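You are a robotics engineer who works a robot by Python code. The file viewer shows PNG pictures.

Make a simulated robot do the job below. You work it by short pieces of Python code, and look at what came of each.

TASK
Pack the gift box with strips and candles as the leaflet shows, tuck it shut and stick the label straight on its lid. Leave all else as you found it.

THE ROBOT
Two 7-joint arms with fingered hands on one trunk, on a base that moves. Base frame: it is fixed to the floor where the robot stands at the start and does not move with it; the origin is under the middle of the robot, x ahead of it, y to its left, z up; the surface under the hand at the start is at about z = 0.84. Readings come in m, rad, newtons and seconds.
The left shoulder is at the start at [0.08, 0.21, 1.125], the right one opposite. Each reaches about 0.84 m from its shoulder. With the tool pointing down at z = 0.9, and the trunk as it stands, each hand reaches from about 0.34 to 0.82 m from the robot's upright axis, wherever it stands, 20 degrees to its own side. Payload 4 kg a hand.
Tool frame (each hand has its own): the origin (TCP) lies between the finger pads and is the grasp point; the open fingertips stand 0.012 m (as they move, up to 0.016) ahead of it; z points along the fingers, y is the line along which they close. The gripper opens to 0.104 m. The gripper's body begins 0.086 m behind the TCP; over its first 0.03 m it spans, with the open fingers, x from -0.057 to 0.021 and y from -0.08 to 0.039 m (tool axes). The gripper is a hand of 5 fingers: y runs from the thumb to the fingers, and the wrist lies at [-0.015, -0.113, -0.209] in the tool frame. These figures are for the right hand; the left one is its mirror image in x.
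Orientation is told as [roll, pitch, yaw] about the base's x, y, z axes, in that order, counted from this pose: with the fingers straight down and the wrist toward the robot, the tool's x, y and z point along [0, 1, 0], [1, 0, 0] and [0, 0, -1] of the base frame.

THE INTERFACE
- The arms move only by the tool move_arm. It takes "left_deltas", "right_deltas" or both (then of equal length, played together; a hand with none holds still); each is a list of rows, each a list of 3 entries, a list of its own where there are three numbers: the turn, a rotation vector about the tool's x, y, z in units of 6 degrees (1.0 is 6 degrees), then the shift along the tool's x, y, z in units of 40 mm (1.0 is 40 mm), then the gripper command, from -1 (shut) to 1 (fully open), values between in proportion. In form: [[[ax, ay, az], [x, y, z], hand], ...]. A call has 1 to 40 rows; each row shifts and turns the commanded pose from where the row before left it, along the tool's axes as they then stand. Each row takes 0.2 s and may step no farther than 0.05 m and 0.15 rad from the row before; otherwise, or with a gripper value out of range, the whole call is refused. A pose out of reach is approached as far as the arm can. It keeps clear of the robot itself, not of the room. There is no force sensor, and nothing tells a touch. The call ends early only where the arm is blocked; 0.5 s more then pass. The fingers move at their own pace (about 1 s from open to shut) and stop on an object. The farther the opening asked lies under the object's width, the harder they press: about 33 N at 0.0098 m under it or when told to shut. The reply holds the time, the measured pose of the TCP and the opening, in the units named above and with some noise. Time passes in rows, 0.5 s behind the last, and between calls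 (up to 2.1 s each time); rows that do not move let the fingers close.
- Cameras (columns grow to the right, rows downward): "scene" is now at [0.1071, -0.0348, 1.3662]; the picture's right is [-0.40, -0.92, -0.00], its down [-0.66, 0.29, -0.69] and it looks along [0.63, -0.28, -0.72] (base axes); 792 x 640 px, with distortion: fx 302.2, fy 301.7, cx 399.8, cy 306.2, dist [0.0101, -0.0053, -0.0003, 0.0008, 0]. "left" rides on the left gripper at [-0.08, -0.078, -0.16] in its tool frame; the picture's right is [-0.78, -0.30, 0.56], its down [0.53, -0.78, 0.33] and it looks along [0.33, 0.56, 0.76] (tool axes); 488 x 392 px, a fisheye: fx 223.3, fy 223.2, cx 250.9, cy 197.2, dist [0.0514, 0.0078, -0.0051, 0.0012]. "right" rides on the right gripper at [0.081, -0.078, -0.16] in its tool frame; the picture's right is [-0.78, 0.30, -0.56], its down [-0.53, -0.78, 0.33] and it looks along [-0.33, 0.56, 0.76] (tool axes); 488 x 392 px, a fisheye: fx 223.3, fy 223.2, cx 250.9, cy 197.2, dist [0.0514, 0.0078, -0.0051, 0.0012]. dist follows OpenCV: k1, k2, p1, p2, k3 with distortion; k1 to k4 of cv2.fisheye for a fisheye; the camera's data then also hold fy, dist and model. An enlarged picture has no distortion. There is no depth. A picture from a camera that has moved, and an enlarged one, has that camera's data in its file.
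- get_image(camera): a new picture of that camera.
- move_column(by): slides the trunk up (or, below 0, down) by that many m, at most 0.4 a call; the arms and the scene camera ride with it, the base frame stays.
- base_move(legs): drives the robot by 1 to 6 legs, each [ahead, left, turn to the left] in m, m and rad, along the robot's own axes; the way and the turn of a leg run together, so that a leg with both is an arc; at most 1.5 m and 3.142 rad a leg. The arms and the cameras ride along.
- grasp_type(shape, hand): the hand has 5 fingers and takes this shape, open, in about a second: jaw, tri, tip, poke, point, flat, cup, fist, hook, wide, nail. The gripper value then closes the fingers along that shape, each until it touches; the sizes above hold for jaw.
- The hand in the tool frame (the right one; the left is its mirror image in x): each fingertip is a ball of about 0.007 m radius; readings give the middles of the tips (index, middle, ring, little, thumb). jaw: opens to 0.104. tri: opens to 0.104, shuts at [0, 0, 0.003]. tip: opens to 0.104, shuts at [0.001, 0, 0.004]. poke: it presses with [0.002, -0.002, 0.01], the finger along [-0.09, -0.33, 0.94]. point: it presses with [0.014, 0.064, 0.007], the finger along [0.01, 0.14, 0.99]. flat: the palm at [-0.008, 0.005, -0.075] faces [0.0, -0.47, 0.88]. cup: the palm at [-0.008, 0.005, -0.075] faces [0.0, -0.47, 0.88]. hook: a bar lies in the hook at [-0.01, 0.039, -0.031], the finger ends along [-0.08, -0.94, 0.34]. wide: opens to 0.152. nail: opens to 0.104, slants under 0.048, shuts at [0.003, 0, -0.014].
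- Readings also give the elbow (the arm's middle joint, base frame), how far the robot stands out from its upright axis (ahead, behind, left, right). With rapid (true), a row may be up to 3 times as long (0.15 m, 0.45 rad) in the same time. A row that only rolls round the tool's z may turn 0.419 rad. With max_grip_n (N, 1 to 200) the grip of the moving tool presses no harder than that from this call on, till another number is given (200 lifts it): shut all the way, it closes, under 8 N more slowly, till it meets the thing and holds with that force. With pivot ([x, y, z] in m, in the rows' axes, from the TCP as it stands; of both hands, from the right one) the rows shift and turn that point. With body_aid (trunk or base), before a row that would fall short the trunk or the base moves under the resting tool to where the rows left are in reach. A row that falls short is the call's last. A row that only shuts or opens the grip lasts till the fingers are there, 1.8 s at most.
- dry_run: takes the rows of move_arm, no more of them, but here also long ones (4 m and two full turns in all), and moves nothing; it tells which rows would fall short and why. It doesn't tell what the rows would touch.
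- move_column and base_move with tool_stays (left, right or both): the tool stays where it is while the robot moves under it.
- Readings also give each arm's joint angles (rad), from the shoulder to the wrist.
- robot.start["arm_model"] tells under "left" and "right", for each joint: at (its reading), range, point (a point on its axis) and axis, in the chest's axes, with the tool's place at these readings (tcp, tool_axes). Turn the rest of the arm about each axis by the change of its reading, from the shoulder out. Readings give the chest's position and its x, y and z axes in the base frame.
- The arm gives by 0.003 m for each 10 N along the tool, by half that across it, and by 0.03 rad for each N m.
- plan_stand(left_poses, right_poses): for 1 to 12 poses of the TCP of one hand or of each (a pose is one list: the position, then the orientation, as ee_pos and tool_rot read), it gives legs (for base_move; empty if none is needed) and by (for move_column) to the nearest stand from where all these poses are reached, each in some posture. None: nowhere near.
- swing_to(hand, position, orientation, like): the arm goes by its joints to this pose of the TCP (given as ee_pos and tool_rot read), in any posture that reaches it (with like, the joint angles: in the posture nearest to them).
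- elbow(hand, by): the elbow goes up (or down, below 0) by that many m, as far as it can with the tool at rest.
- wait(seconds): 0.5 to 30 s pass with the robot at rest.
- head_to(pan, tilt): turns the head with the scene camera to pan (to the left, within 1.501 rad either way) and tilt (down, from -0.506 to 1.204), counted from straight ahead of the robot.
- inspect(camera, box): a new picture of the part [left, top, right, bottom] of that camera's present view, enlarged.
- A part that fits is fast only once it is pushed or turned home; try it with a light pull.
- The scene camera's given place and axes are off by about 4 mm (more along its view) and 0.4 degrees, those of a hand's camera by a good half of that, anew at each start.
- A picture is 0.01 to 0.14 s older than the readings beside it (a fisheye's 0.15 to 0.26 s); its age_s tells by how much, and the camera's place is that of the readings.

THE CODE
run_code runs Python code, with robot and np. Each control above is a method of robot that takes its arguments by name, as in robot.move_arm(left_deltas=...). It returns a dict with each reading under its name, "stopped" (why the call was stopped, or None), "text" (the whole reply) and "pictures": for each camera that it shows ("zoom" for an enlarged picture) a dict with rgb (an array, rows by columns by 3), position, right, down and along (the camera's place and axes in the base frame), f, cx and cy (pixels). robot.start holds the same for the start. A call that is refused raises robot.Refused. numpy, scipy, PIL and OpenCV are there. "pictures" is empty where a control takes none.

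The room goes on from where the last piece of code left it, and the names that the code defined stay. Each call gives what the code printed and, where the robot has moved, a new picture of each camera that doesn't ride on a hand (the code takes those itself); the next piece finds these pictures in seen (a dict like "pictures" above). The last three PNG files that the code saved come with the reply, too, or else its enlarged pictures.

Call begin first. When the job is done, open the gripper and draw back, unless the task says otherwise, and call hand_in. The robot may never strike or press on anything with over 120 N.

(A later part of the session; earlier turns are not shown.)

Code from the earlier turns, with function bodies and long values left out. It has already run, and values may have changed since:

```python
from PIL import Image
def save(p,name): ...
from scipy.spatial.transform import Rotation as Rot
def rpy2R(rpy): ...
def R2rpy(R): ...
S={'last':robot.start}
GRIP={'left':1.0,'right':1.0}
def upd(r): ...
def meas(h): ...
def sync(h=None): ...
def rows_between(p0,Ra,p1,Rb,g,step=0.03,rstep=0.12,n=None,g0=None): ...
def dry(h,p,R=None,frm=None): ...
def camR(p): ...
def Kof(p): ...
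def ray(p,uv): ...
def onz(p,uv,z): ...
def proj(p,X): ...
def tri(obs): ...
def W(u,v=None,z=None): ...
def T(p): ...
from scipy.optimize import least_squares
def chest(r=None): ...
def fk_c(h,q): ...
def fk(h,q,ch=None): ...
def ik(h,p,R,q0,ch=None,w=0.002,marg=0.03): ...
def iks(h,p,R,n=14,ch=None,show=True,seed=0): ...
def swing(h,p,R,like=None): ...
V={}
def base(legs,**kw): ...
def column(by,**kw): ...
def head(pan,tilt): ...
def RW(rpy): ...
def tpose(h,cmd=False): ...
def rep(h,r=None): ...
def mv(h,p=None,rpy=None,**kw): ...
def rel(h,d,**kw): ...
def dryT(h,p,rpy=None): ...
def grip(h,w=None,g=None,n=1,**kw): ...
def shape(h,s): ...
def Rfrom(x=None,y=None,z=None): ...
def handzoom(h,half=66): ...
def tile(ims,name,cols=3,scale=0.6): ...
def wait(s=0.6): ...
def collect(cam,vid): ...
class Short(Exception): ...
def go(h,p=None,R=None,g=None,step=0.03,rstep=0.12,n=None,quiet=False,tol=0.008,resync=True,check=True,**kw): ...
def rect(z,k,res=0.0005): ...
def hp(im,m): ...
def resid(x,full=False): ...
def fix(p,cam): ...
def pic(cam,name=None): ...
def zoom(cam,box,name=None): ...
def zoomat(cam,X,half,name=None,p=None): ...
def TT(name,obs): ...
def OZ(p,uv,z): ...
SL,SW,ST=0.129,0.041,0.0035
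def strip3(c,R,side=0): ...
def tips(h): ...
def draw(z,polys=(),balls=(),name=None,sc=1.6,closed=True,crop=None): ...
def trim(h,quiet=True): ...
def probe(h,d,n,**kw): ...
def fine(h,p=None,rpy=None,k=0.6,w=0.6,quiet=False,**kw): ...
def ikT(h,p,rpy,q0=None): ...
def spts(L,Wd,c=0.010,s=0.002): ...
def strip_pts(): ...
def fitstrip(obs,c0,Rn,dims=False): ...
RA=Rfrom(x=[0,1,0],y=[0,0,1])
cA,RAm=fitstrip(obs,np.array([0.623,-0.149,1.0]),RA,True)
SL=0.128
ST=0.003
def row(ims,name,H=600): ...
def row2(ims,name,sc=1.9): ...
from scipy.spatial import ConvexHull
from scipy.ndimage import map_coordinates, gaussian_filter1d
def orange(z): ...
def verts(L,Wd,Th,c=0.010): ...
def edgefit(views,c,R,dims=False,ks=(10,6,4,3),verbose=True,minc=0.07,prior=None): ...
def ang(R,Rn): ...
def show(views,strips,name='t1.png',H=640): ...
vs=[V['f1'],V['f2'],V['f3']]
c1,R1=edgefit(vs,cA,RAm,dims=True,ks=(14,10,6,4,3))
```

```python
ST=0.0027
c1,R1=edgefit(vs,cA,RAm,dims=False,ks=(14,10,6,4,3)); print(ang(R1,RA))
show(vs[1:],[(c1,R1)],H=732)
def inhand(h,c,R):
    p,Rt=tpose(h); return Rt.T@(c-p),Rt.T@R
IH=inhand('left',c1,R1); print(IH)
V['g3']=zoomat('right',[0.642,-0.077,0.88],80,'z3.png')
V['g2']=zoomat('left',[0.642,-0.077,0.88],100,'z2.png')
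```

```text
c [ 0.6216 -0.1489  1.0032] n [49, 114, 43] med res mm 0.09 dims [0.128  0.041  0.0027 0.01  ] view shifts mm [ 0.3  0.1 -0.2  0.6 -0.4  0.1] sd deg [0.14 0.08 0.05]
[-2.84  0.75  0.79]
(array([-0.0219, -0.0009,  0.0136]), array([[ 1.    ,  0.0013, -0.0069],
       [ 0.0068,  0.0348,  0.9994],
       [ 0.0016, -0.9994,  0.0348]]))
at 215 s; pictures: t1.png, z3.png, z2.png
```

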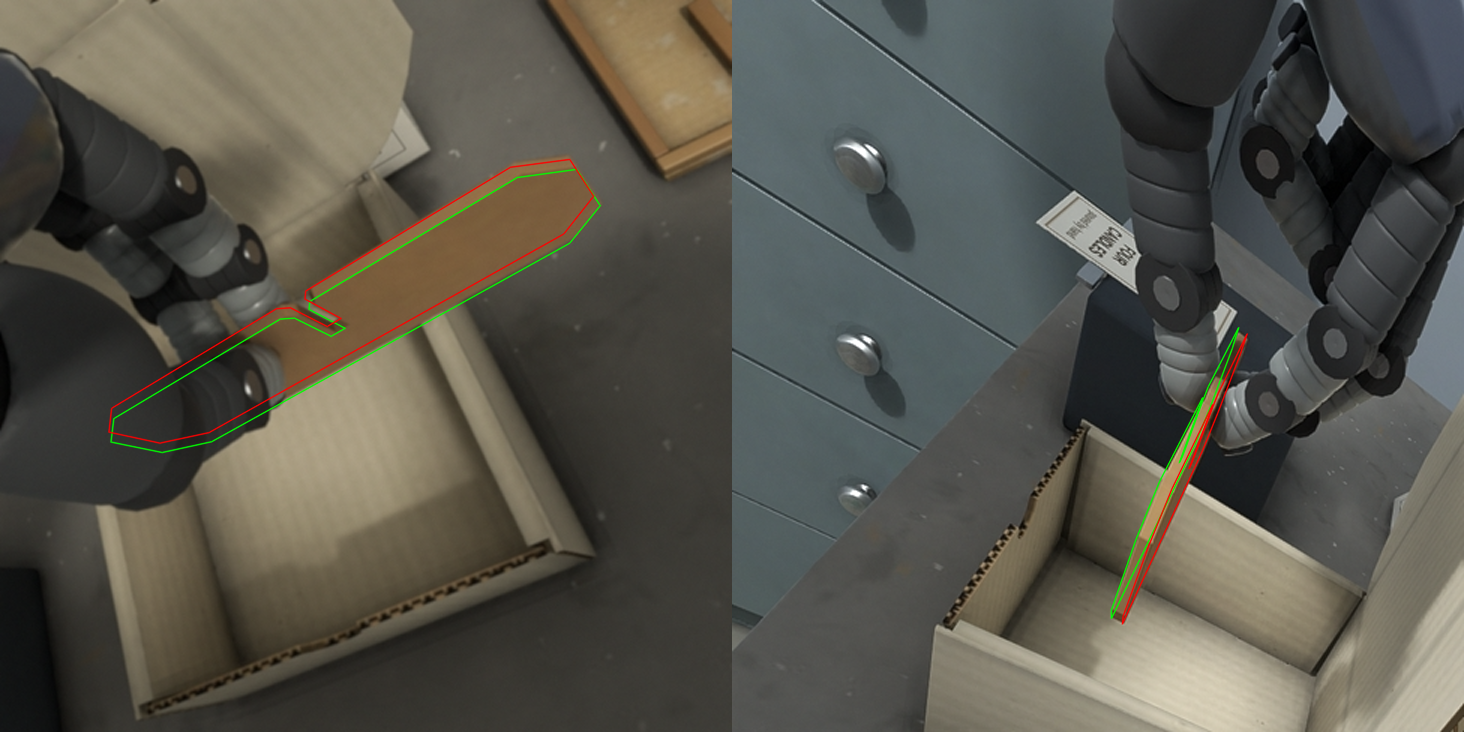

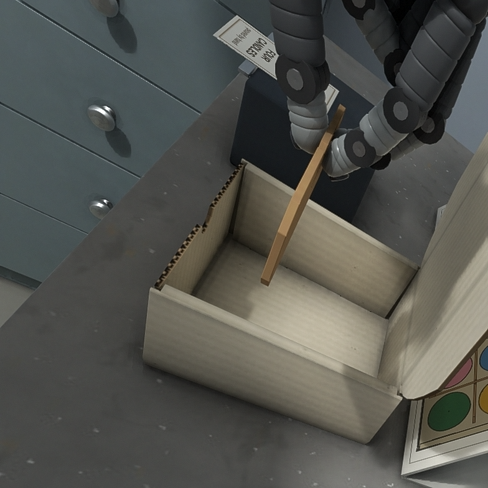

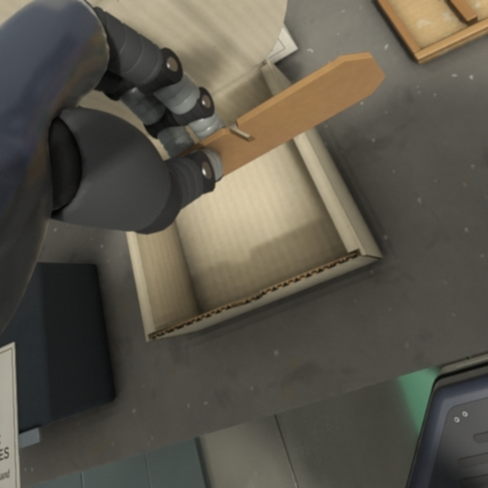

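```python
BX=dict(u0=0.5695,u1=0.715,v0=-0.156,v1=0.003,zt=0.9055,zf=0.845,ts=0.010,tf=0.003)
def boxpolys(B=BX):
    def rc(u0,u1,v0,v1,z): return np.array([(u0,v0,z),(u1,v0,z),(u1,v1,z),(u0,v1,z)])
    i=(B['u0']+B['tf'],B['u1']-B['tf'],B['v0']+B['ts'],B['v1']-B['ts'])
    return [rc(B['u0'],B['u1'],B['v0'],B['v1'],B['zt']),rc(*i,B['zt']),rc(*i,B['zf']),rc(B['u0'],B['u1'],B['v0'],B['v1'],0.842)]
row([draw(V['g3'],boxpolys(),sc=1.9),draw(V['f2'],boxpolys(),sc=1.9)],'t1.png',927)
draw(V['e1'],boxpolys(),name='t2.png',sc=1.4)
```

```text
at 215 s; pictures: t1.png, t2.png
```

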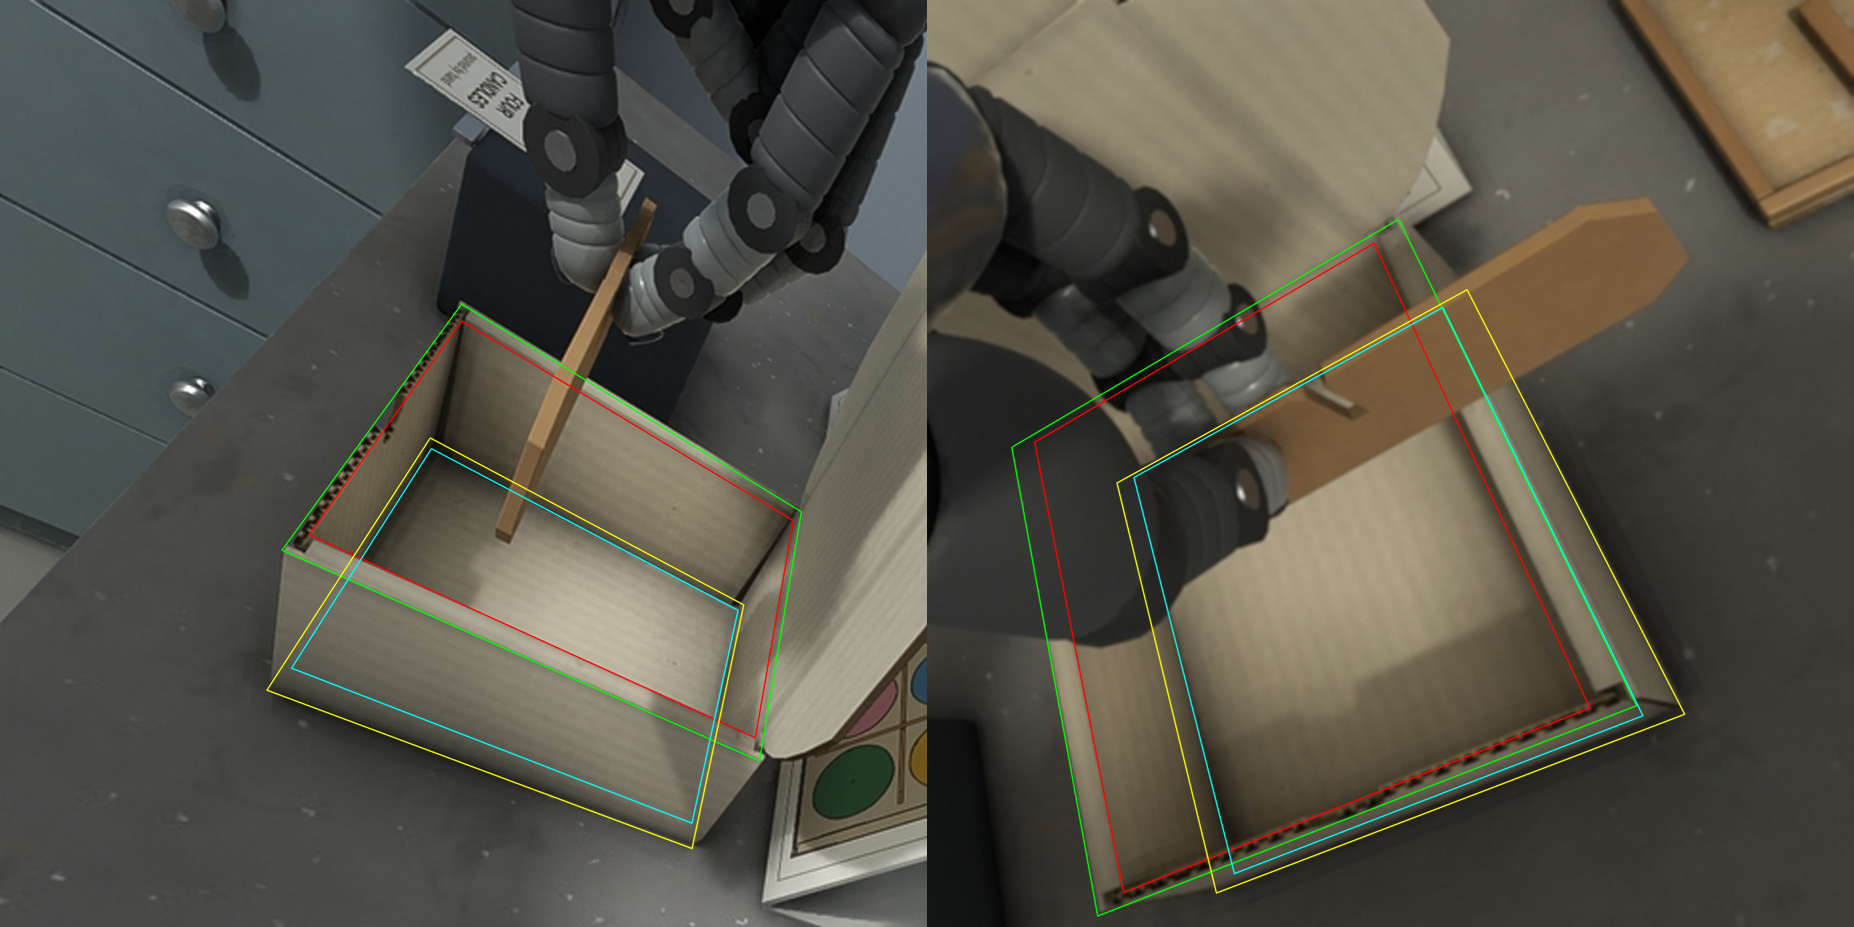

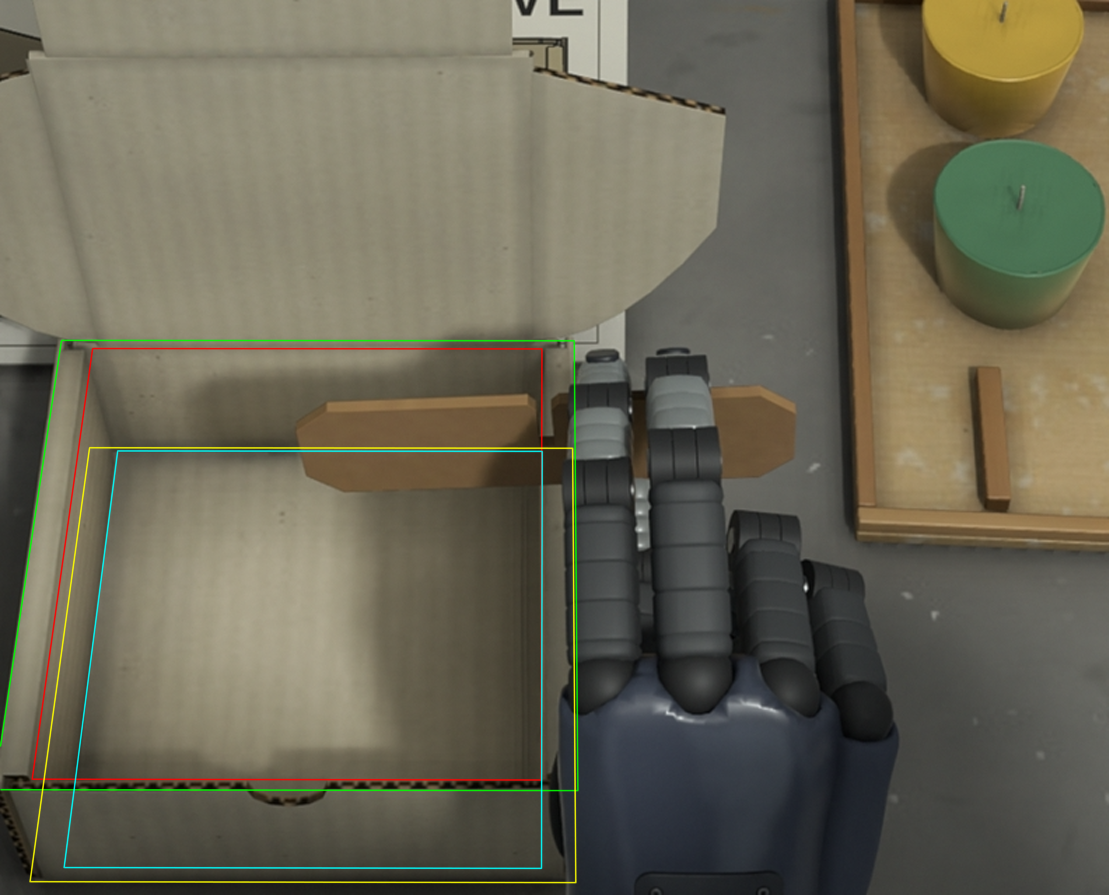

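```python
def pose_for(c,R,ih):
    Rt=R@ih[1].T; return np.array(c)-Rt@ih[0],Rt
def held(h,ih):
    p,Rt=tpose(h); return p+Rt@ih[0],Rt@ih[1]
CX=np.array([0.644,-0.0765,0.8655])
p,Rt=pose_for(CX+[0,0,0.08],RA,IH); mv('left',p,Rt,step=0.02); fine('left',quiet=True)
p,Rt=pose_for(CX+[0,0,0.012],RA,IH); fine('left',p,Rt,step=0.012,quiet=True); fine('left')
def look3(X,hs=(66,85,60)): return [zoomat('scene',X,hs[0]),zoomat('left',X,hs[1]),zoomat('right',X,hs[2])]
c,R=held('left',IH); vs=look3(c+[0,0,0.01]); c1,R1=edgefit(vs,c,R,ks=(6,4,3)); print('pred',c,ang(R,RA),'fit',c1,ang(R1,RA))
row([draw(z,[strip3(c1,R1,-1),strip3(c1,R1,1)],sc=1.5) for z in vs],'t1.png')
```

```text
left T [ 0.6452 -0.0528  0.9589] rpy [ 0.3 -1.8 -0.1] w 0.001 err mm [ 0.9  1.7 -0.3] deg [ 0.2  0.2 -0.4] stop: None q [ 0.62  0.28 -1.13  1.85 -0.1  -1.39  0.56]
left T [ 0.6448 -0.0549  0.8917] rpy [-0.2 -2.2  0.7] w 0.0011 err mm [ 0.5 -0.3  0.5] deg [-0.2 -0.2  0.3] stop: None q [ 0.71  0.11 -1.15  1.7  -0.22 -1.13  0.51]
c [ 0.6445 -0.0774  0.875 ] n [25, 119, 4] med res mm 0.04 dims [0.128  0.041  0.0027 0.01  ] view shifts mm [ 0.   0.5 -0.2 -0.1  0.   0. ] sd deg [0.36 0.21 0.17]
pred [ 0.6447 -0.0769  0.8781] [-0.25 -0.19  0.29] fit [ 0.6445 -0.0774  0.875 ] [-0.3   0.15  0.99]
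at 221 s; pictures: scene, t1.png
```

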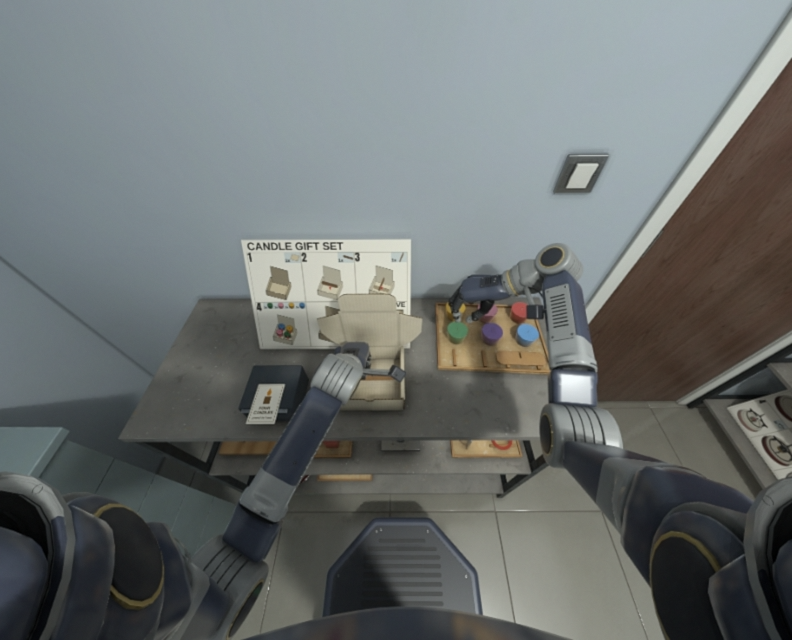

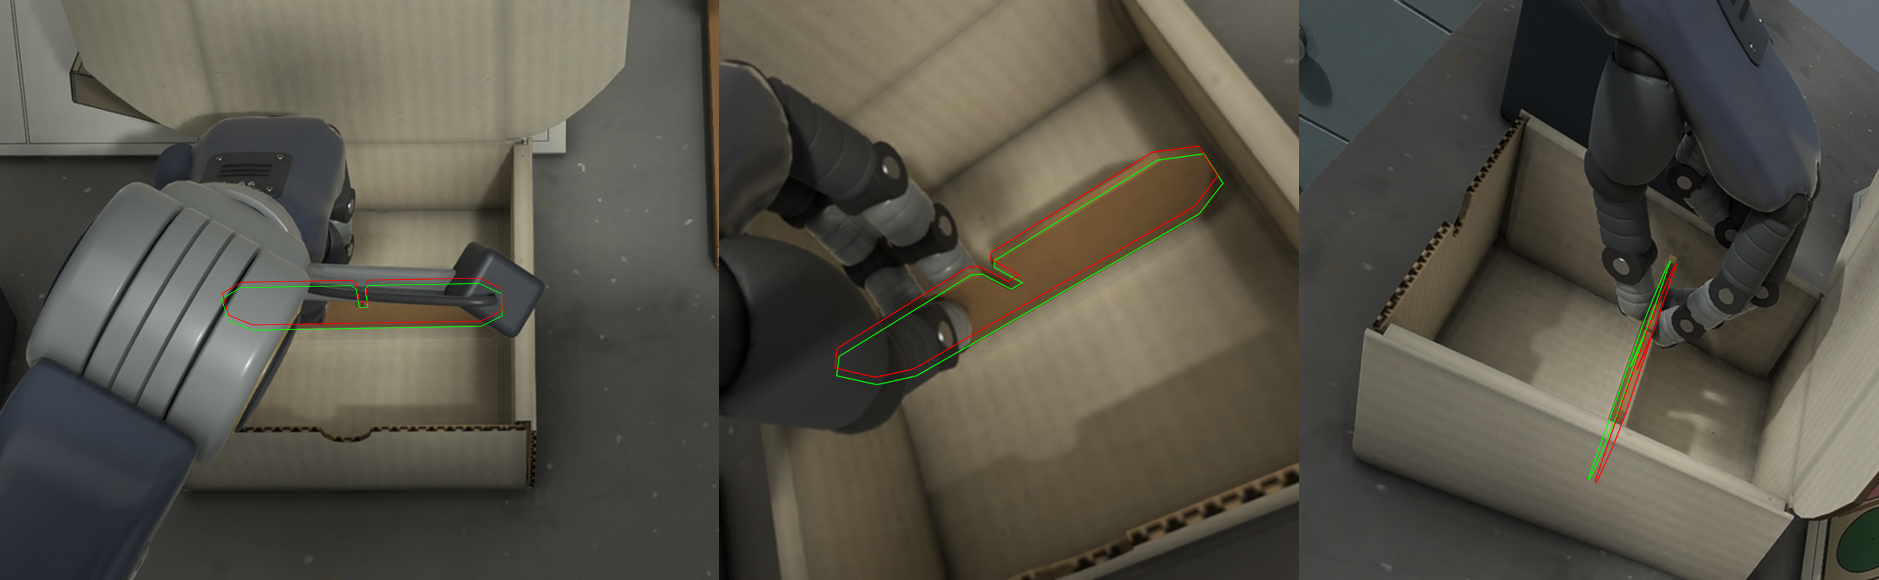

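```python
fine('left',tpose('left',True)[0]+[-0.0003,0.0005,-0.007],k=0.5,step=0.004)
zs=[]
for i in range(5):
    z=zoom('left',[185,105,325,245]); zs.append(z)
    c,R=held('left',IH); c1,R1=edgefit([z],c,R,ks=(5,3),verbose=False); print('   z pred %.4f'%c[2],'in-hand shift mm',np.round((c1-c)*1000,1),ang(R1,R),S['last']['left_fingertips'][4])
    if i<4: fine('left',tpose('left',True)[0]+[0,0,-0.0018],k=0,w=0.7)
row([zs[0],zs[2],zs[4]],'t1.png')
```

```text
left T [ 0.645  -0.0542  0.8837] rpy [ 0.2 -2.1  0.3] w 0.0021 err mm [ 1.  -0.1 -0.5] deg [ 0.2 -0.1 -0. ] stop: None q [ 0.71  0.1  -1.14  1.68 -0.22 -1.11  0.5 ]
   z pred 0.8700 in-hand shift mm [-12.3  -1.5  21.6] [ 0.19 -3.81  1.74] [0.0003, -0.0066, 0.0027]
left T [ 0.6431 -0.0536  0.8828] rpy [ 0.1 -2.1  0.4] w 0.0021 err mm [-0.8  0.5  0.4] deg [ 0.  -0.1  0. ] stop: None q [ 0.72  0.09 -1.14  1.68 -0.22 -1.1   0.49]
   z pred 0.8691 in-hand shift mm [-16.5 -12.1  35.6] [ 0.39 -6.47  1.63] [0.0003, -0.0066, 0.0027]
left T [ 0.6442 -0.0533  0.8811] rpy [ 0.1 -2.1  0.4] w 0.0007 err mm [0.3 0.8 0.5] deg [ 0.  -0.1  0. ] stop: None q [ 0.72  0.09 -1.14  1.68 -0.23 -1.1   0.49]
   z pred 0.8674 in-hand shift mm [-12.5  -1.4  22. ] [ 0.91 -4.01  1.62] [0.0013, -0.0072, 0.0019]
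left T [ 0.6426 -0.0537  0.8792] rpy [-0.  -2.1  0.4] w 0.0007 err mm [-1.3  0.4  0.4] deg [-0.1 -0.1  0. ] stop: None q [ 0.72  0.09 -1.14  1.67 -0.23 -1.09  0.49]
   z pred 0.8656 in-hand shift mm [-11.8  -4.4  22. ] [-0.47 -3.91 -0.06] [0.0013, -0.0072, 0.0019]
left T [ 0.6424 -0.0548  0.8781] rpy [ 0.2 -2.2  0.3] w 0.0008 err mm [-1.5 -0.7  1.1] deg [ 0.1 -0.2 -0. ] stop: None q [ 0.72  0.08 -1.14  1.67 -0.23 -1.08  0.49]
   z pred 0.8644 in-hand shift mm [-15.5  -9.3  30. ] [-0.56 -6.   -0.17] [0.0013, -0.0072, 0.0019]
at 227 s; pictures: scene, t1.png
```

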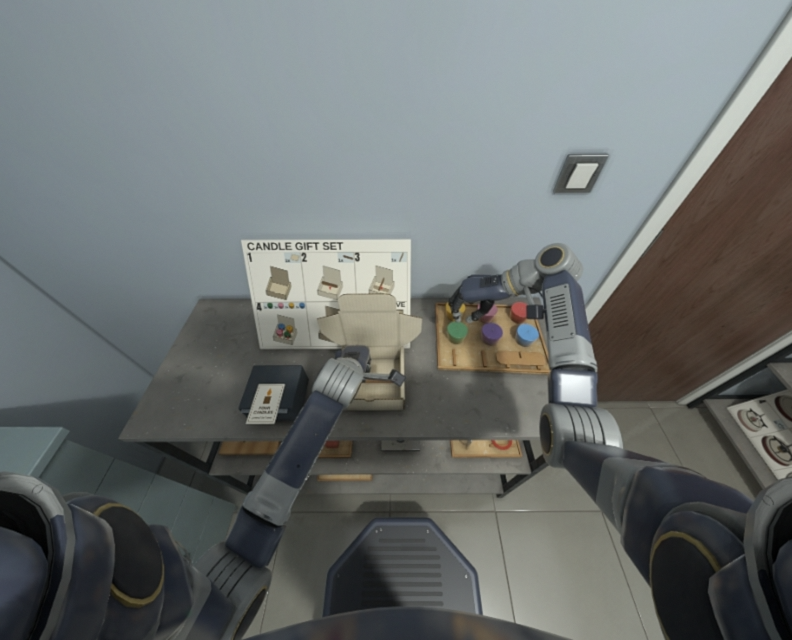

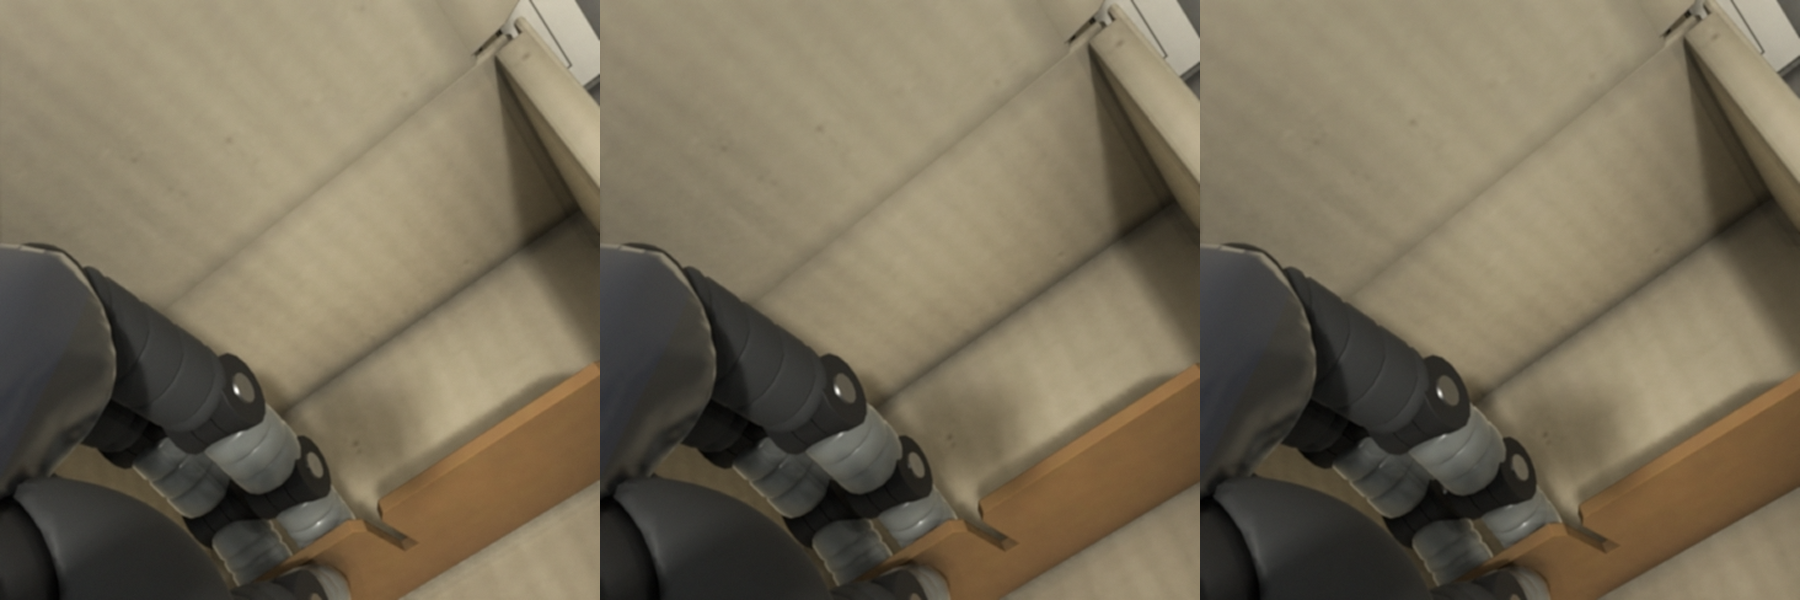

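```python
c,R=held('left',IH)
vs=[zoomat('scene',c,66),zoomat('left',c+[0,-0.02,0],70),zoomat('right',c+[0,0.01,0.005],41)]
o=orange(vs[2]); print([round(float(o[y,x]),2) for x,y in [(244,244),(200,244),(290,244)]])
def orange(z):
    a=np.asarray(z['rgb']).astype('float32'); o=(a[...,0]-a[...,2])/(a.sum(2)+30); return o+z.get('obias',0)
vs[2]['obias']=0.04
c1,R1=edgefit(vs,c,R,ks=(10,6,4,3)); print('pred',c,ang(R,RA),'fit',c1,ang(R1,RA))
row([draw(z,[strip3(c1,R1,-1),strip3(c1,R1,1)],sc=1.8) for z in vs[1:]],'t1.png',878); save(vs[2],'z1.png')
```

```text
[0.07, 0.07, 0.15]
c [ 0.6428 -0.0737  0.8555] n [0, 146, 42] med res mm 0.04 dims [0.128  0.041  0.0027 0.01  ] view shifts mm [-0.  -0.   0.1  3.   0.2  0.3] sd deg [0.21 0.11 0.09]
pred [ 0.6422 -0.0767  0.8644] [ 0.1  -0.18 -0.05] fit [ 0.6428 -0.0737  0.8555] [0.21 0.68 0.14]
at 227 s; pictures: t1.png, z1.png
```

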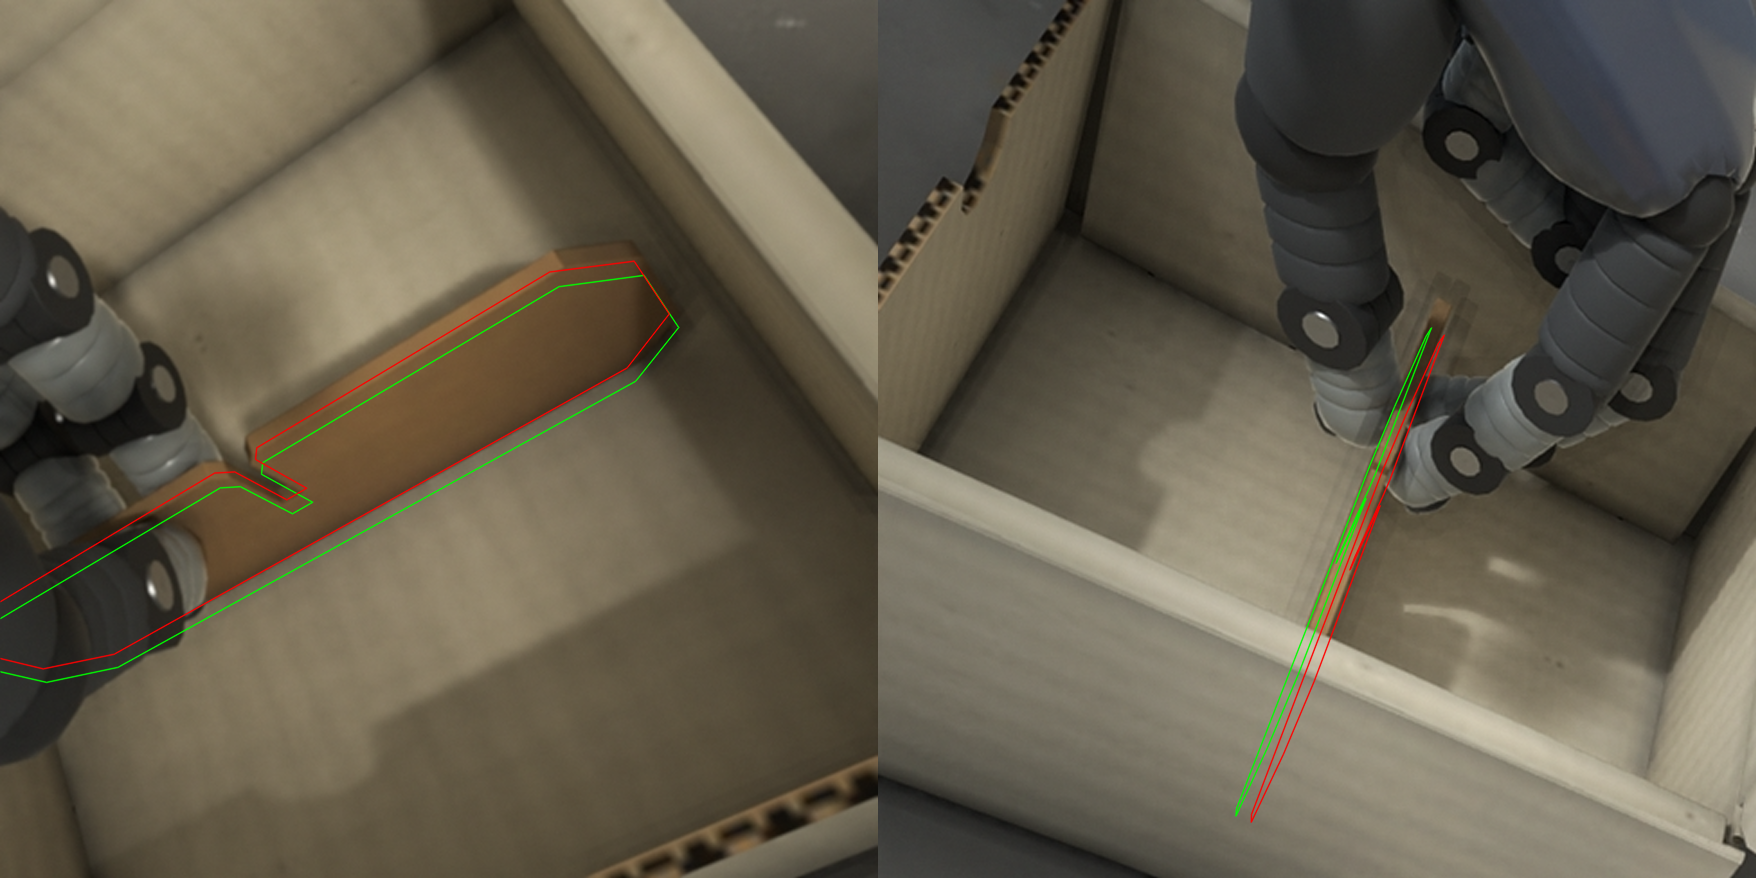

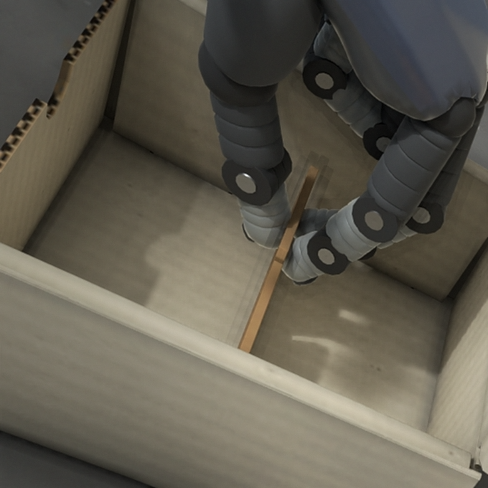

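```python
def edgefit(views,c,R,ks=(10,6,4,3),verbose=True,minc=0.07,zfix=None,sv=0.0004,sp=0.004,sr=0.1):
    O=[orange(z) for z in views]; D=np.array([SL,SW,ST,0.010]); c=np.array(c,float); c00=c.copy(); R00=R.copy(); Vv=verts(*D)
    for k in ks:
        data=[]
        for z,o in zip(views,O):
            uv=proj(z,W(c+Vv@R.T)); hull=ConvexHull(uv).vertices; cen=uv.mean(0); I=[];Q=[]
            for i,j in zip(hull,np.roll(hull,-1)):
                e=uv[j]-uv[i]; Ln=np.linalg.norm(e)
                if Ln<5: continue
                n=np.array([e[1],-e[0]])/Ln
                if np.dot(n,uv[i]-cen)<0: n=-n
                for t in np.linspace(0,1,max(2,int(Ln/4))+2)[1:-1]:
                    X=Vv[i]*(1-t)+Vv[j]*t
                    if abs(X[0])<0.006: continue
                    p0=uv[i]+t*e; s=np.arange(-k-3,k+3.01,0.5); P=p0+s[:,None]*n
                    if P.min()<1 or P[:,0].max()>o.shape[1]-2 or P[:,1].max()>o.shape[0]-2: continue
                    pr=gaussian_filter1d(map_coordinates(o,[P[:,1],P[:,0]],order=1),1.5); g=-np.gradient(pr); m=6+np.argmax(g[6:-6])
                    if pr[m-5]<0.17 or pr[m-5]-pr[m+5]<minc or m in(6,len(g)-7): continue
                    dm=0.5*(g[m-1]-g[m+1])/(g[m-1]-2*g[m]+g[m+1]-1e-12)
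                    I.append((i,j,t)); Q.append(np.r_[p0+(s[m]+0.5*dm)*n,n])
            data.append((z,np.array(I),np.array(Q)))
        def f(x,raw=False):
            Rn=Rot.from_rotvec(x[3:6]).as_matrix()@R; r=[np.zeros(1)]
            for vi,(z,I,Q) in enumerate(data):
                if not len(I): continue
                X=Vv[I[:,0].astype(int)]*(1-I[:,2:])+Vv[I[:,1].astype(int)]*I[:,2:]
                Xw=W(c+x[:3]+X@Rn.T); sc=np.linalg.norm(Xw-z['position'],axis=1)/z['f']
                r.append((((proj(z,Xw)-Q[:,:2])*Q[:,2:]).sum(1)*sc-Q[:,2:]@x[6+2*vi:8+2*vi])/0.0002)
            r=np.concatenate(r)
            if raw: return r
            r=0.4*r/(1+r*r)**0.25
            ex=[] if zfix is None else [(c[2]+x[2]-zfix)/0.0003,Rn[2,0]/0.003]
            return np.r_[r,(c+x[:3]-c00)/sp,Rot.from_matrix(Rn@R00.T).as_rotvec()/sr,x[6:]/sv,ex]
        s=least_squares(f,np.zeros(6+2*len(views)),x_scale=1e-3); x=s.x; rr=f(x,True)
        c=c+x[:3]; R=Rot.from_rotvec(x[3:6]).as_matrix()@R
    sd=np.sqrt(np.diag(np.linalg.inv(s.jac.T@s.jac)))
    if verbose: print('c',c,'n',[len(d[1]) for d in data],'med res mm %.2f'%(0.2*np.median(np.abs(rr))),'view shifts mm',np.round(x[6:]*1000,1),'sd mm',np.round(sd[:3]*1000,1),'deg',np.round(np.degrees(sd[3:6]),2))
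    return c,R
for zf in (0.8655,0.8665,None):
    c1,R1=edgefit(vs,c,R,ks=(10,6,4,3),zfix=zf); print(ang(R1,RA))
c1,R1=edgefit(vs,c,R,ks=(10,6,4,3),zfix=0.8655)
row([draw(z,[strip3(c1,R1,-1),strip3(c1,R1,1)],sc=1.8) for z in vs[1:]],'t1.png',878)
```

```text
c [ 0.6417 -0.075   0.8654] n [10, 74, 54] med res mm 0.03 view shifts mm [ 0.  -0.  -0.3 -0.5 -0.4 -0.2] sd mm [0.2 0.4 0.3] deg [0.16 0.19 0.12]
[-0.02 -0.03 -0.11]
c [ 0.6414 -0.0751  0.8663] n [9, 72, 55] med res mm 0.04 view shifts mm [ 0.  -0.2 -0.3 -0.6 -0.6 -0.3] sd mm [0.2 0.4 0.3] deg [0.16 0.19 0.12]
[-0.02 -0.04 -0.16]
c [ 0.6426 -0.075   0.8622] n [8, 134, 73] med res mm 0.08 view shifts mm [-0.   0.4 -0.2 -0.2  0.2  0.1] sd mm [0.3 0.4 0.8] deg [0.34 0.15 0.12]
[ 0.76 -0.1   0.35]
c [ 0.6417 -0.075   0.8654] n [10, 74, 54] med res mm 0.03 view shifts mm [ 0.  -0.  -0.3 -0.5 -0.4 -0.2] sd mm [0.2 0.4 0.3] deg [0.16 0.19 0.12]
at 227 s; pictures: t1.png
```

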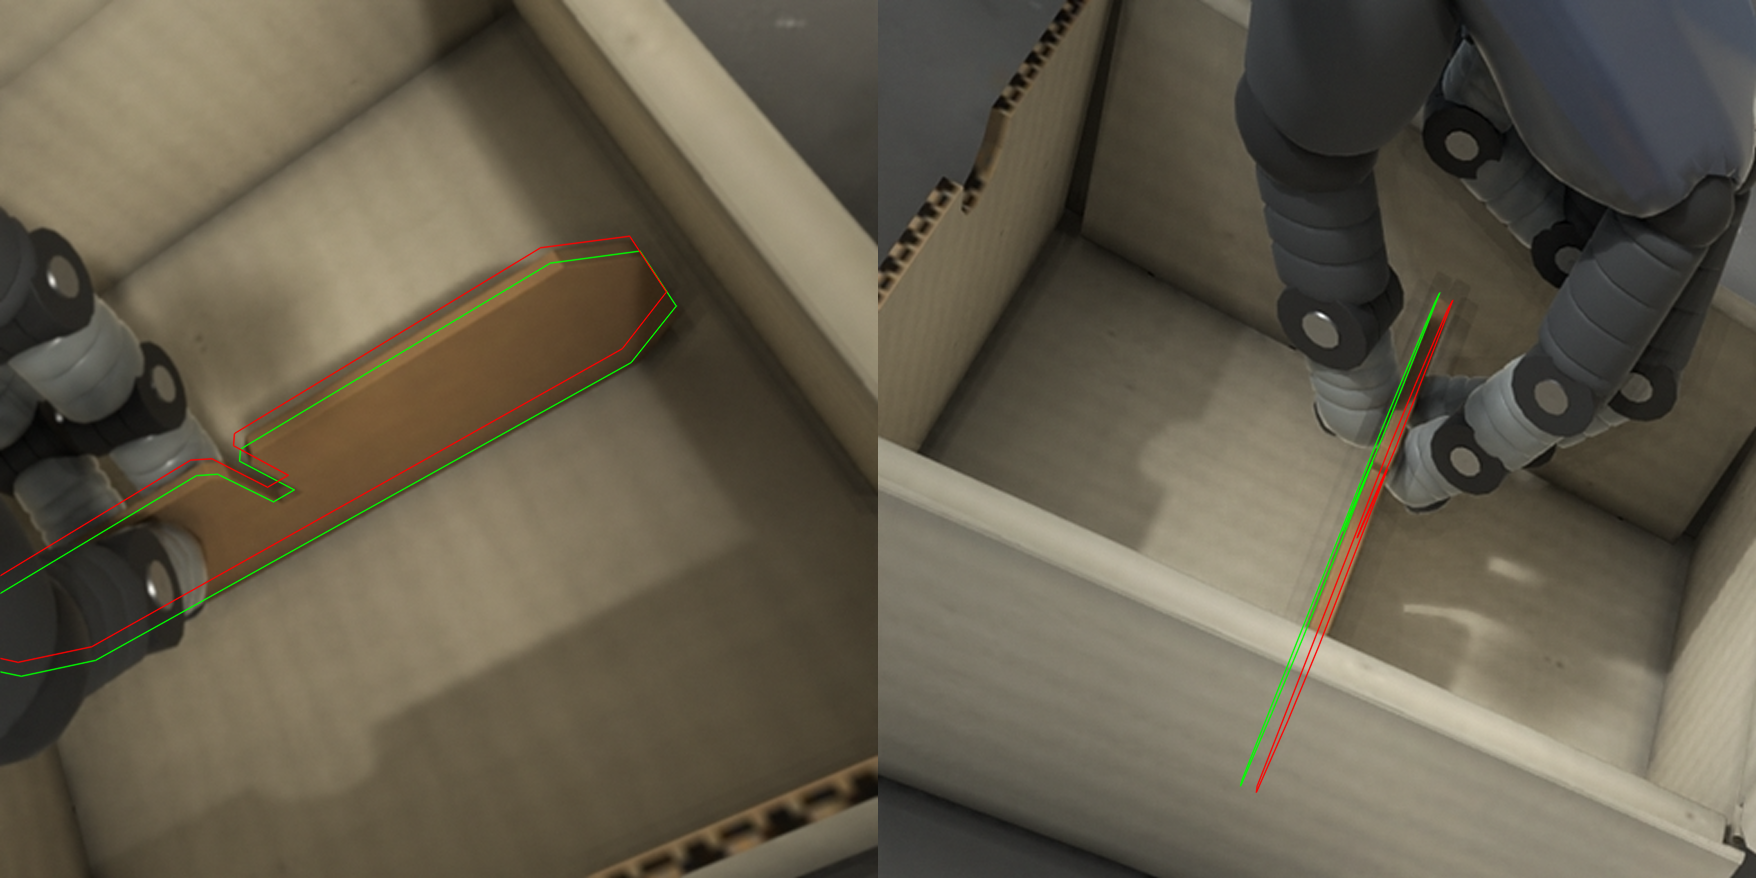

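```python
mv('right',[0.66,-0.26,1.0],[0,0,80]); wait(0.7)
z=zoomat('right',[0.642,-0.077,0.865],55); print(T(z['position']))
vs2=[zoomat('scene',c,66),zoomat('left',c+[0,-0.02,0],70),z]; z['obias']=0.04
c2,R2=edgefit(vs2+[vs[2]],c,R,ks=(10,6,4,3)); print(ang(R2,RA))
row([draw(z,[strip3(c2,R2,-1)]+boxpolys()[1:3],sc=1.8),draw(vs2[0],[strip3(c2,R2,-1)]+boxpolys()[1:3],sc=1.4)],'t1.png',840); save(z,'z1.png')
```

```text
right T [ 0.6598 -0.2617  0.9983] rpy [-0.1 -0.1 80.3] w 0.0093 err mm [-0.2 -1.7 -1.7] deg [ 0.  -0.1  0.3] stop: None q [ 0.22  0.57 -0.26  1.47  0.79 -1.79 -1.11]
[ 0.567  -0.323   1.1613]
c [ 0.6427 -0.0749  0.8625] n [14, 133, 66, 72] med res mm 0.09 view shifts mm [-0.   0.3 -0.3 -0.3 -0.4 -0.1  0.3  0.1] sd mm [0.3 0.4 0.8] deg [0.34 0.13 0.11]
[0.64 0.23 0.32]
at 229 s; pictures: scene, t1.png, z1.png
```

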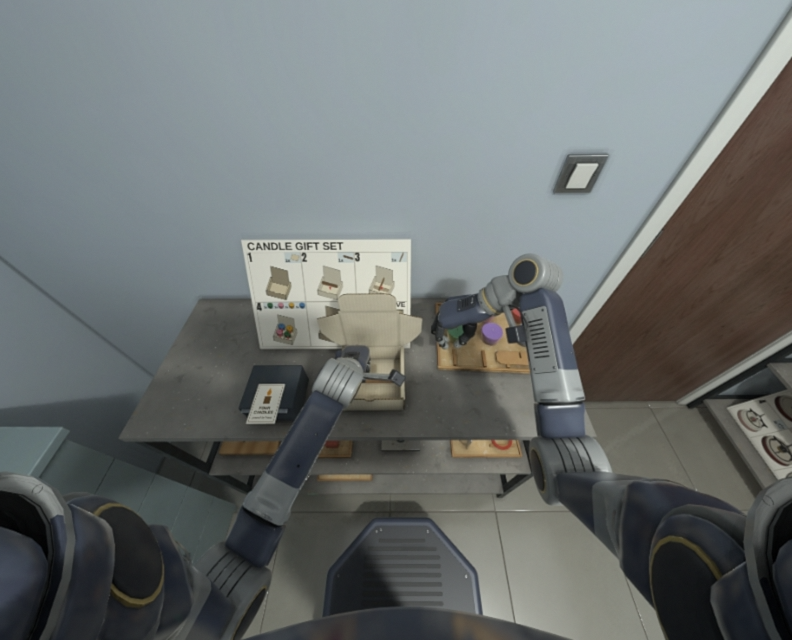

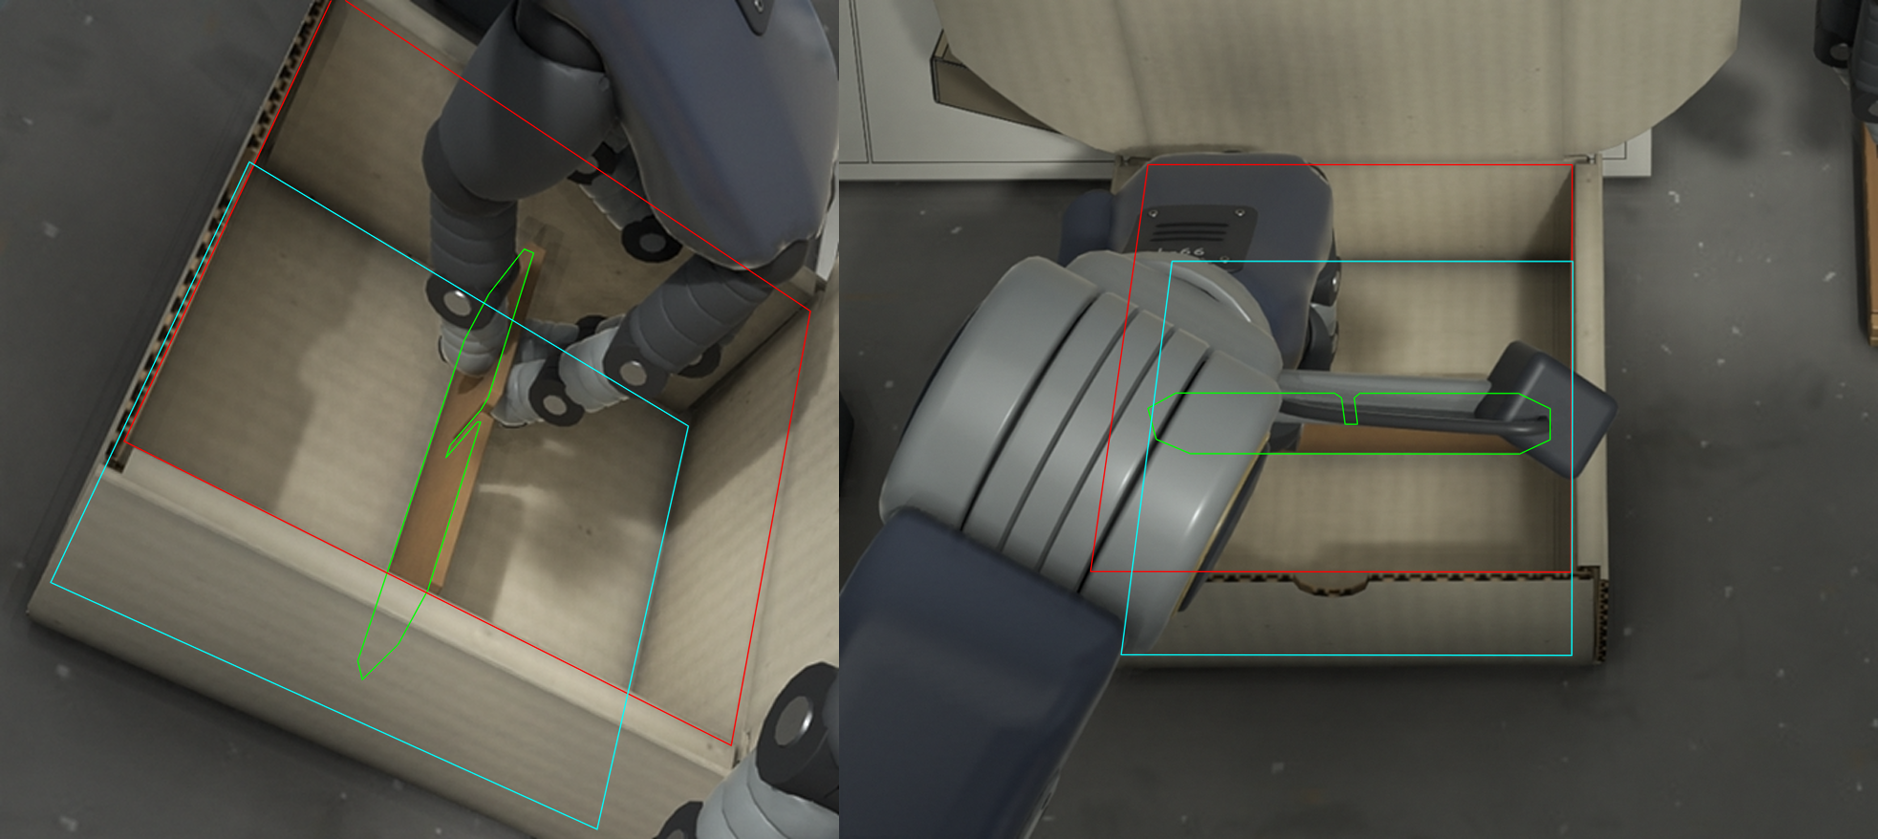

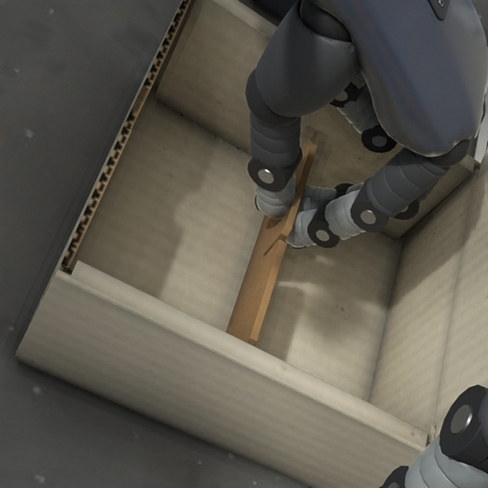

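```python
def grip_slow(h,w0,w1,n,**kw):
    g0,g1=2*w0/0.104-1,2*w1/0.104-1
    rows=[[[0,0,0],[0,0,0],float(np.clip(g0+(g1-g0)*(i+1)/n,-1,1))] for i in range(n)]
    GRIP[h]=rows[-1][2]; return upd(robot.move_arm(**{h+'_deltas':rows},**kw))
grip_slow('left',0.0,0.014,4); wait(1.0); rep('left'); print(S['last']['left_fingertips'])
z=zoomat('right',[0.642,-0.077,0.865],55,'z1.png')
```

```text
left T [ 0.6413 -0.0535  0.8759] rpy [ 0.1 -2.1  0.4] w 0.0163 err mm [-2.7  0.5 -1.1] deg [ 0.  -0.1  0. ] stop: None q [ 0.72  0.08 -1.14  1.67 -0.23 -1.08  0.48]
[[-0.0087, 0.0137, 0.0033], [0.0089, 0.0134, 0.0032], [0.0253, -0.0076, -0.0551], [0.0355, -0.0081, -0.0625], [0.0002, -0.0141, 0.0012]]
at 232 s; pictures: scene, z1.png
```

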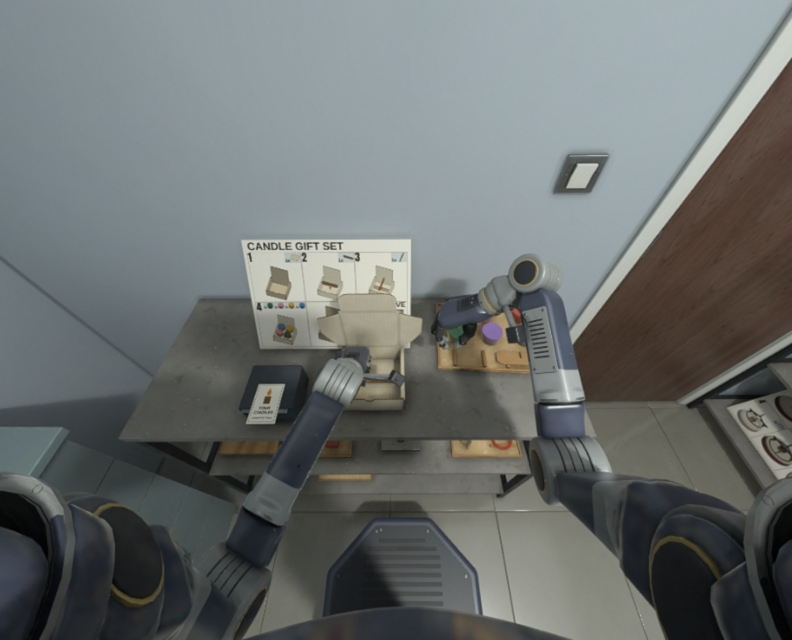

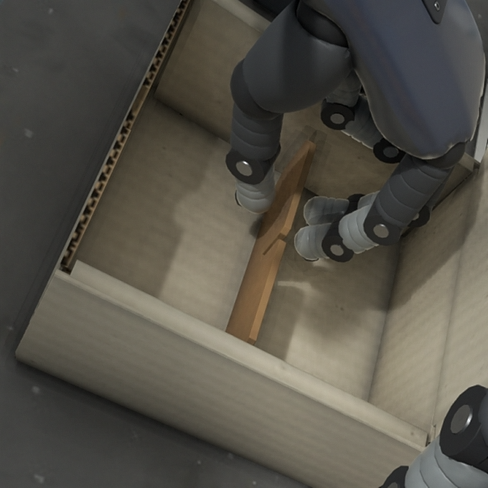

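```python
grip('left',0.024)
fine('left',tpose('left',True)[0]+[0,0,0.04],k=0,step=0.008,w=0)
mv('left',[0.61,0.03,1.0],[0,-10,0]); wait(0.8)
vs=[zoomat('scene',c,66),zoomat('left',c,60),zoomat('right',c,55)]; vs[2]['obias']=0.04
cA,RAf=edgefit(vs,c2,R2,ks=(8,5,3)); print(ang(RAf,RA))
show(vs,[(cA,RAf)])
```

```text
left T [ 0.6412 -0.0536  0.8759] rpy [ 0.1 -2.1  0.4] w 0.0264 err mm [-2.7  0.5 -1.1] deg [ 0.  -0.1  0. ] stop: None q [ 0.72  0.08 -1.14  1.67 -0.23 -1.08  0.48]
left T [ 0.6419 -0.0534  0.9171] rpy [ 0.1 -2.1  0.4] w 0.0267 err mm [-2.1  0.7  0.1] deg [ 0.  -0.1  0. ] stop: None q [ 0.72  0.17 -1.19  1.77 -0.18 -1.23  0.53]
left T [0.6112 0.0302 0.9978] rpy [-0.2 -9.6 -0.1] w 0.0267 err mm [ 1.2  0.2 -2.2] deg [-0.2  0.4 -0.1] stop: None q [ 0.96 -0.15 -0.95  2.14 -0.07 -1.24 -0.08]
c [ 0.642  -0.0747  0.8642] n [85, 151, 87] med res mm 0.08 view shifts mm [ 0.  -0.  -0.4 -0.3 -0.6  0. ] sd mm [0.3 0.3 0.5] deg [0.38 0.11 0.16]
[ 1.08 -0.11  0.43]
at 237 s; pictures: scene, t1.png
```

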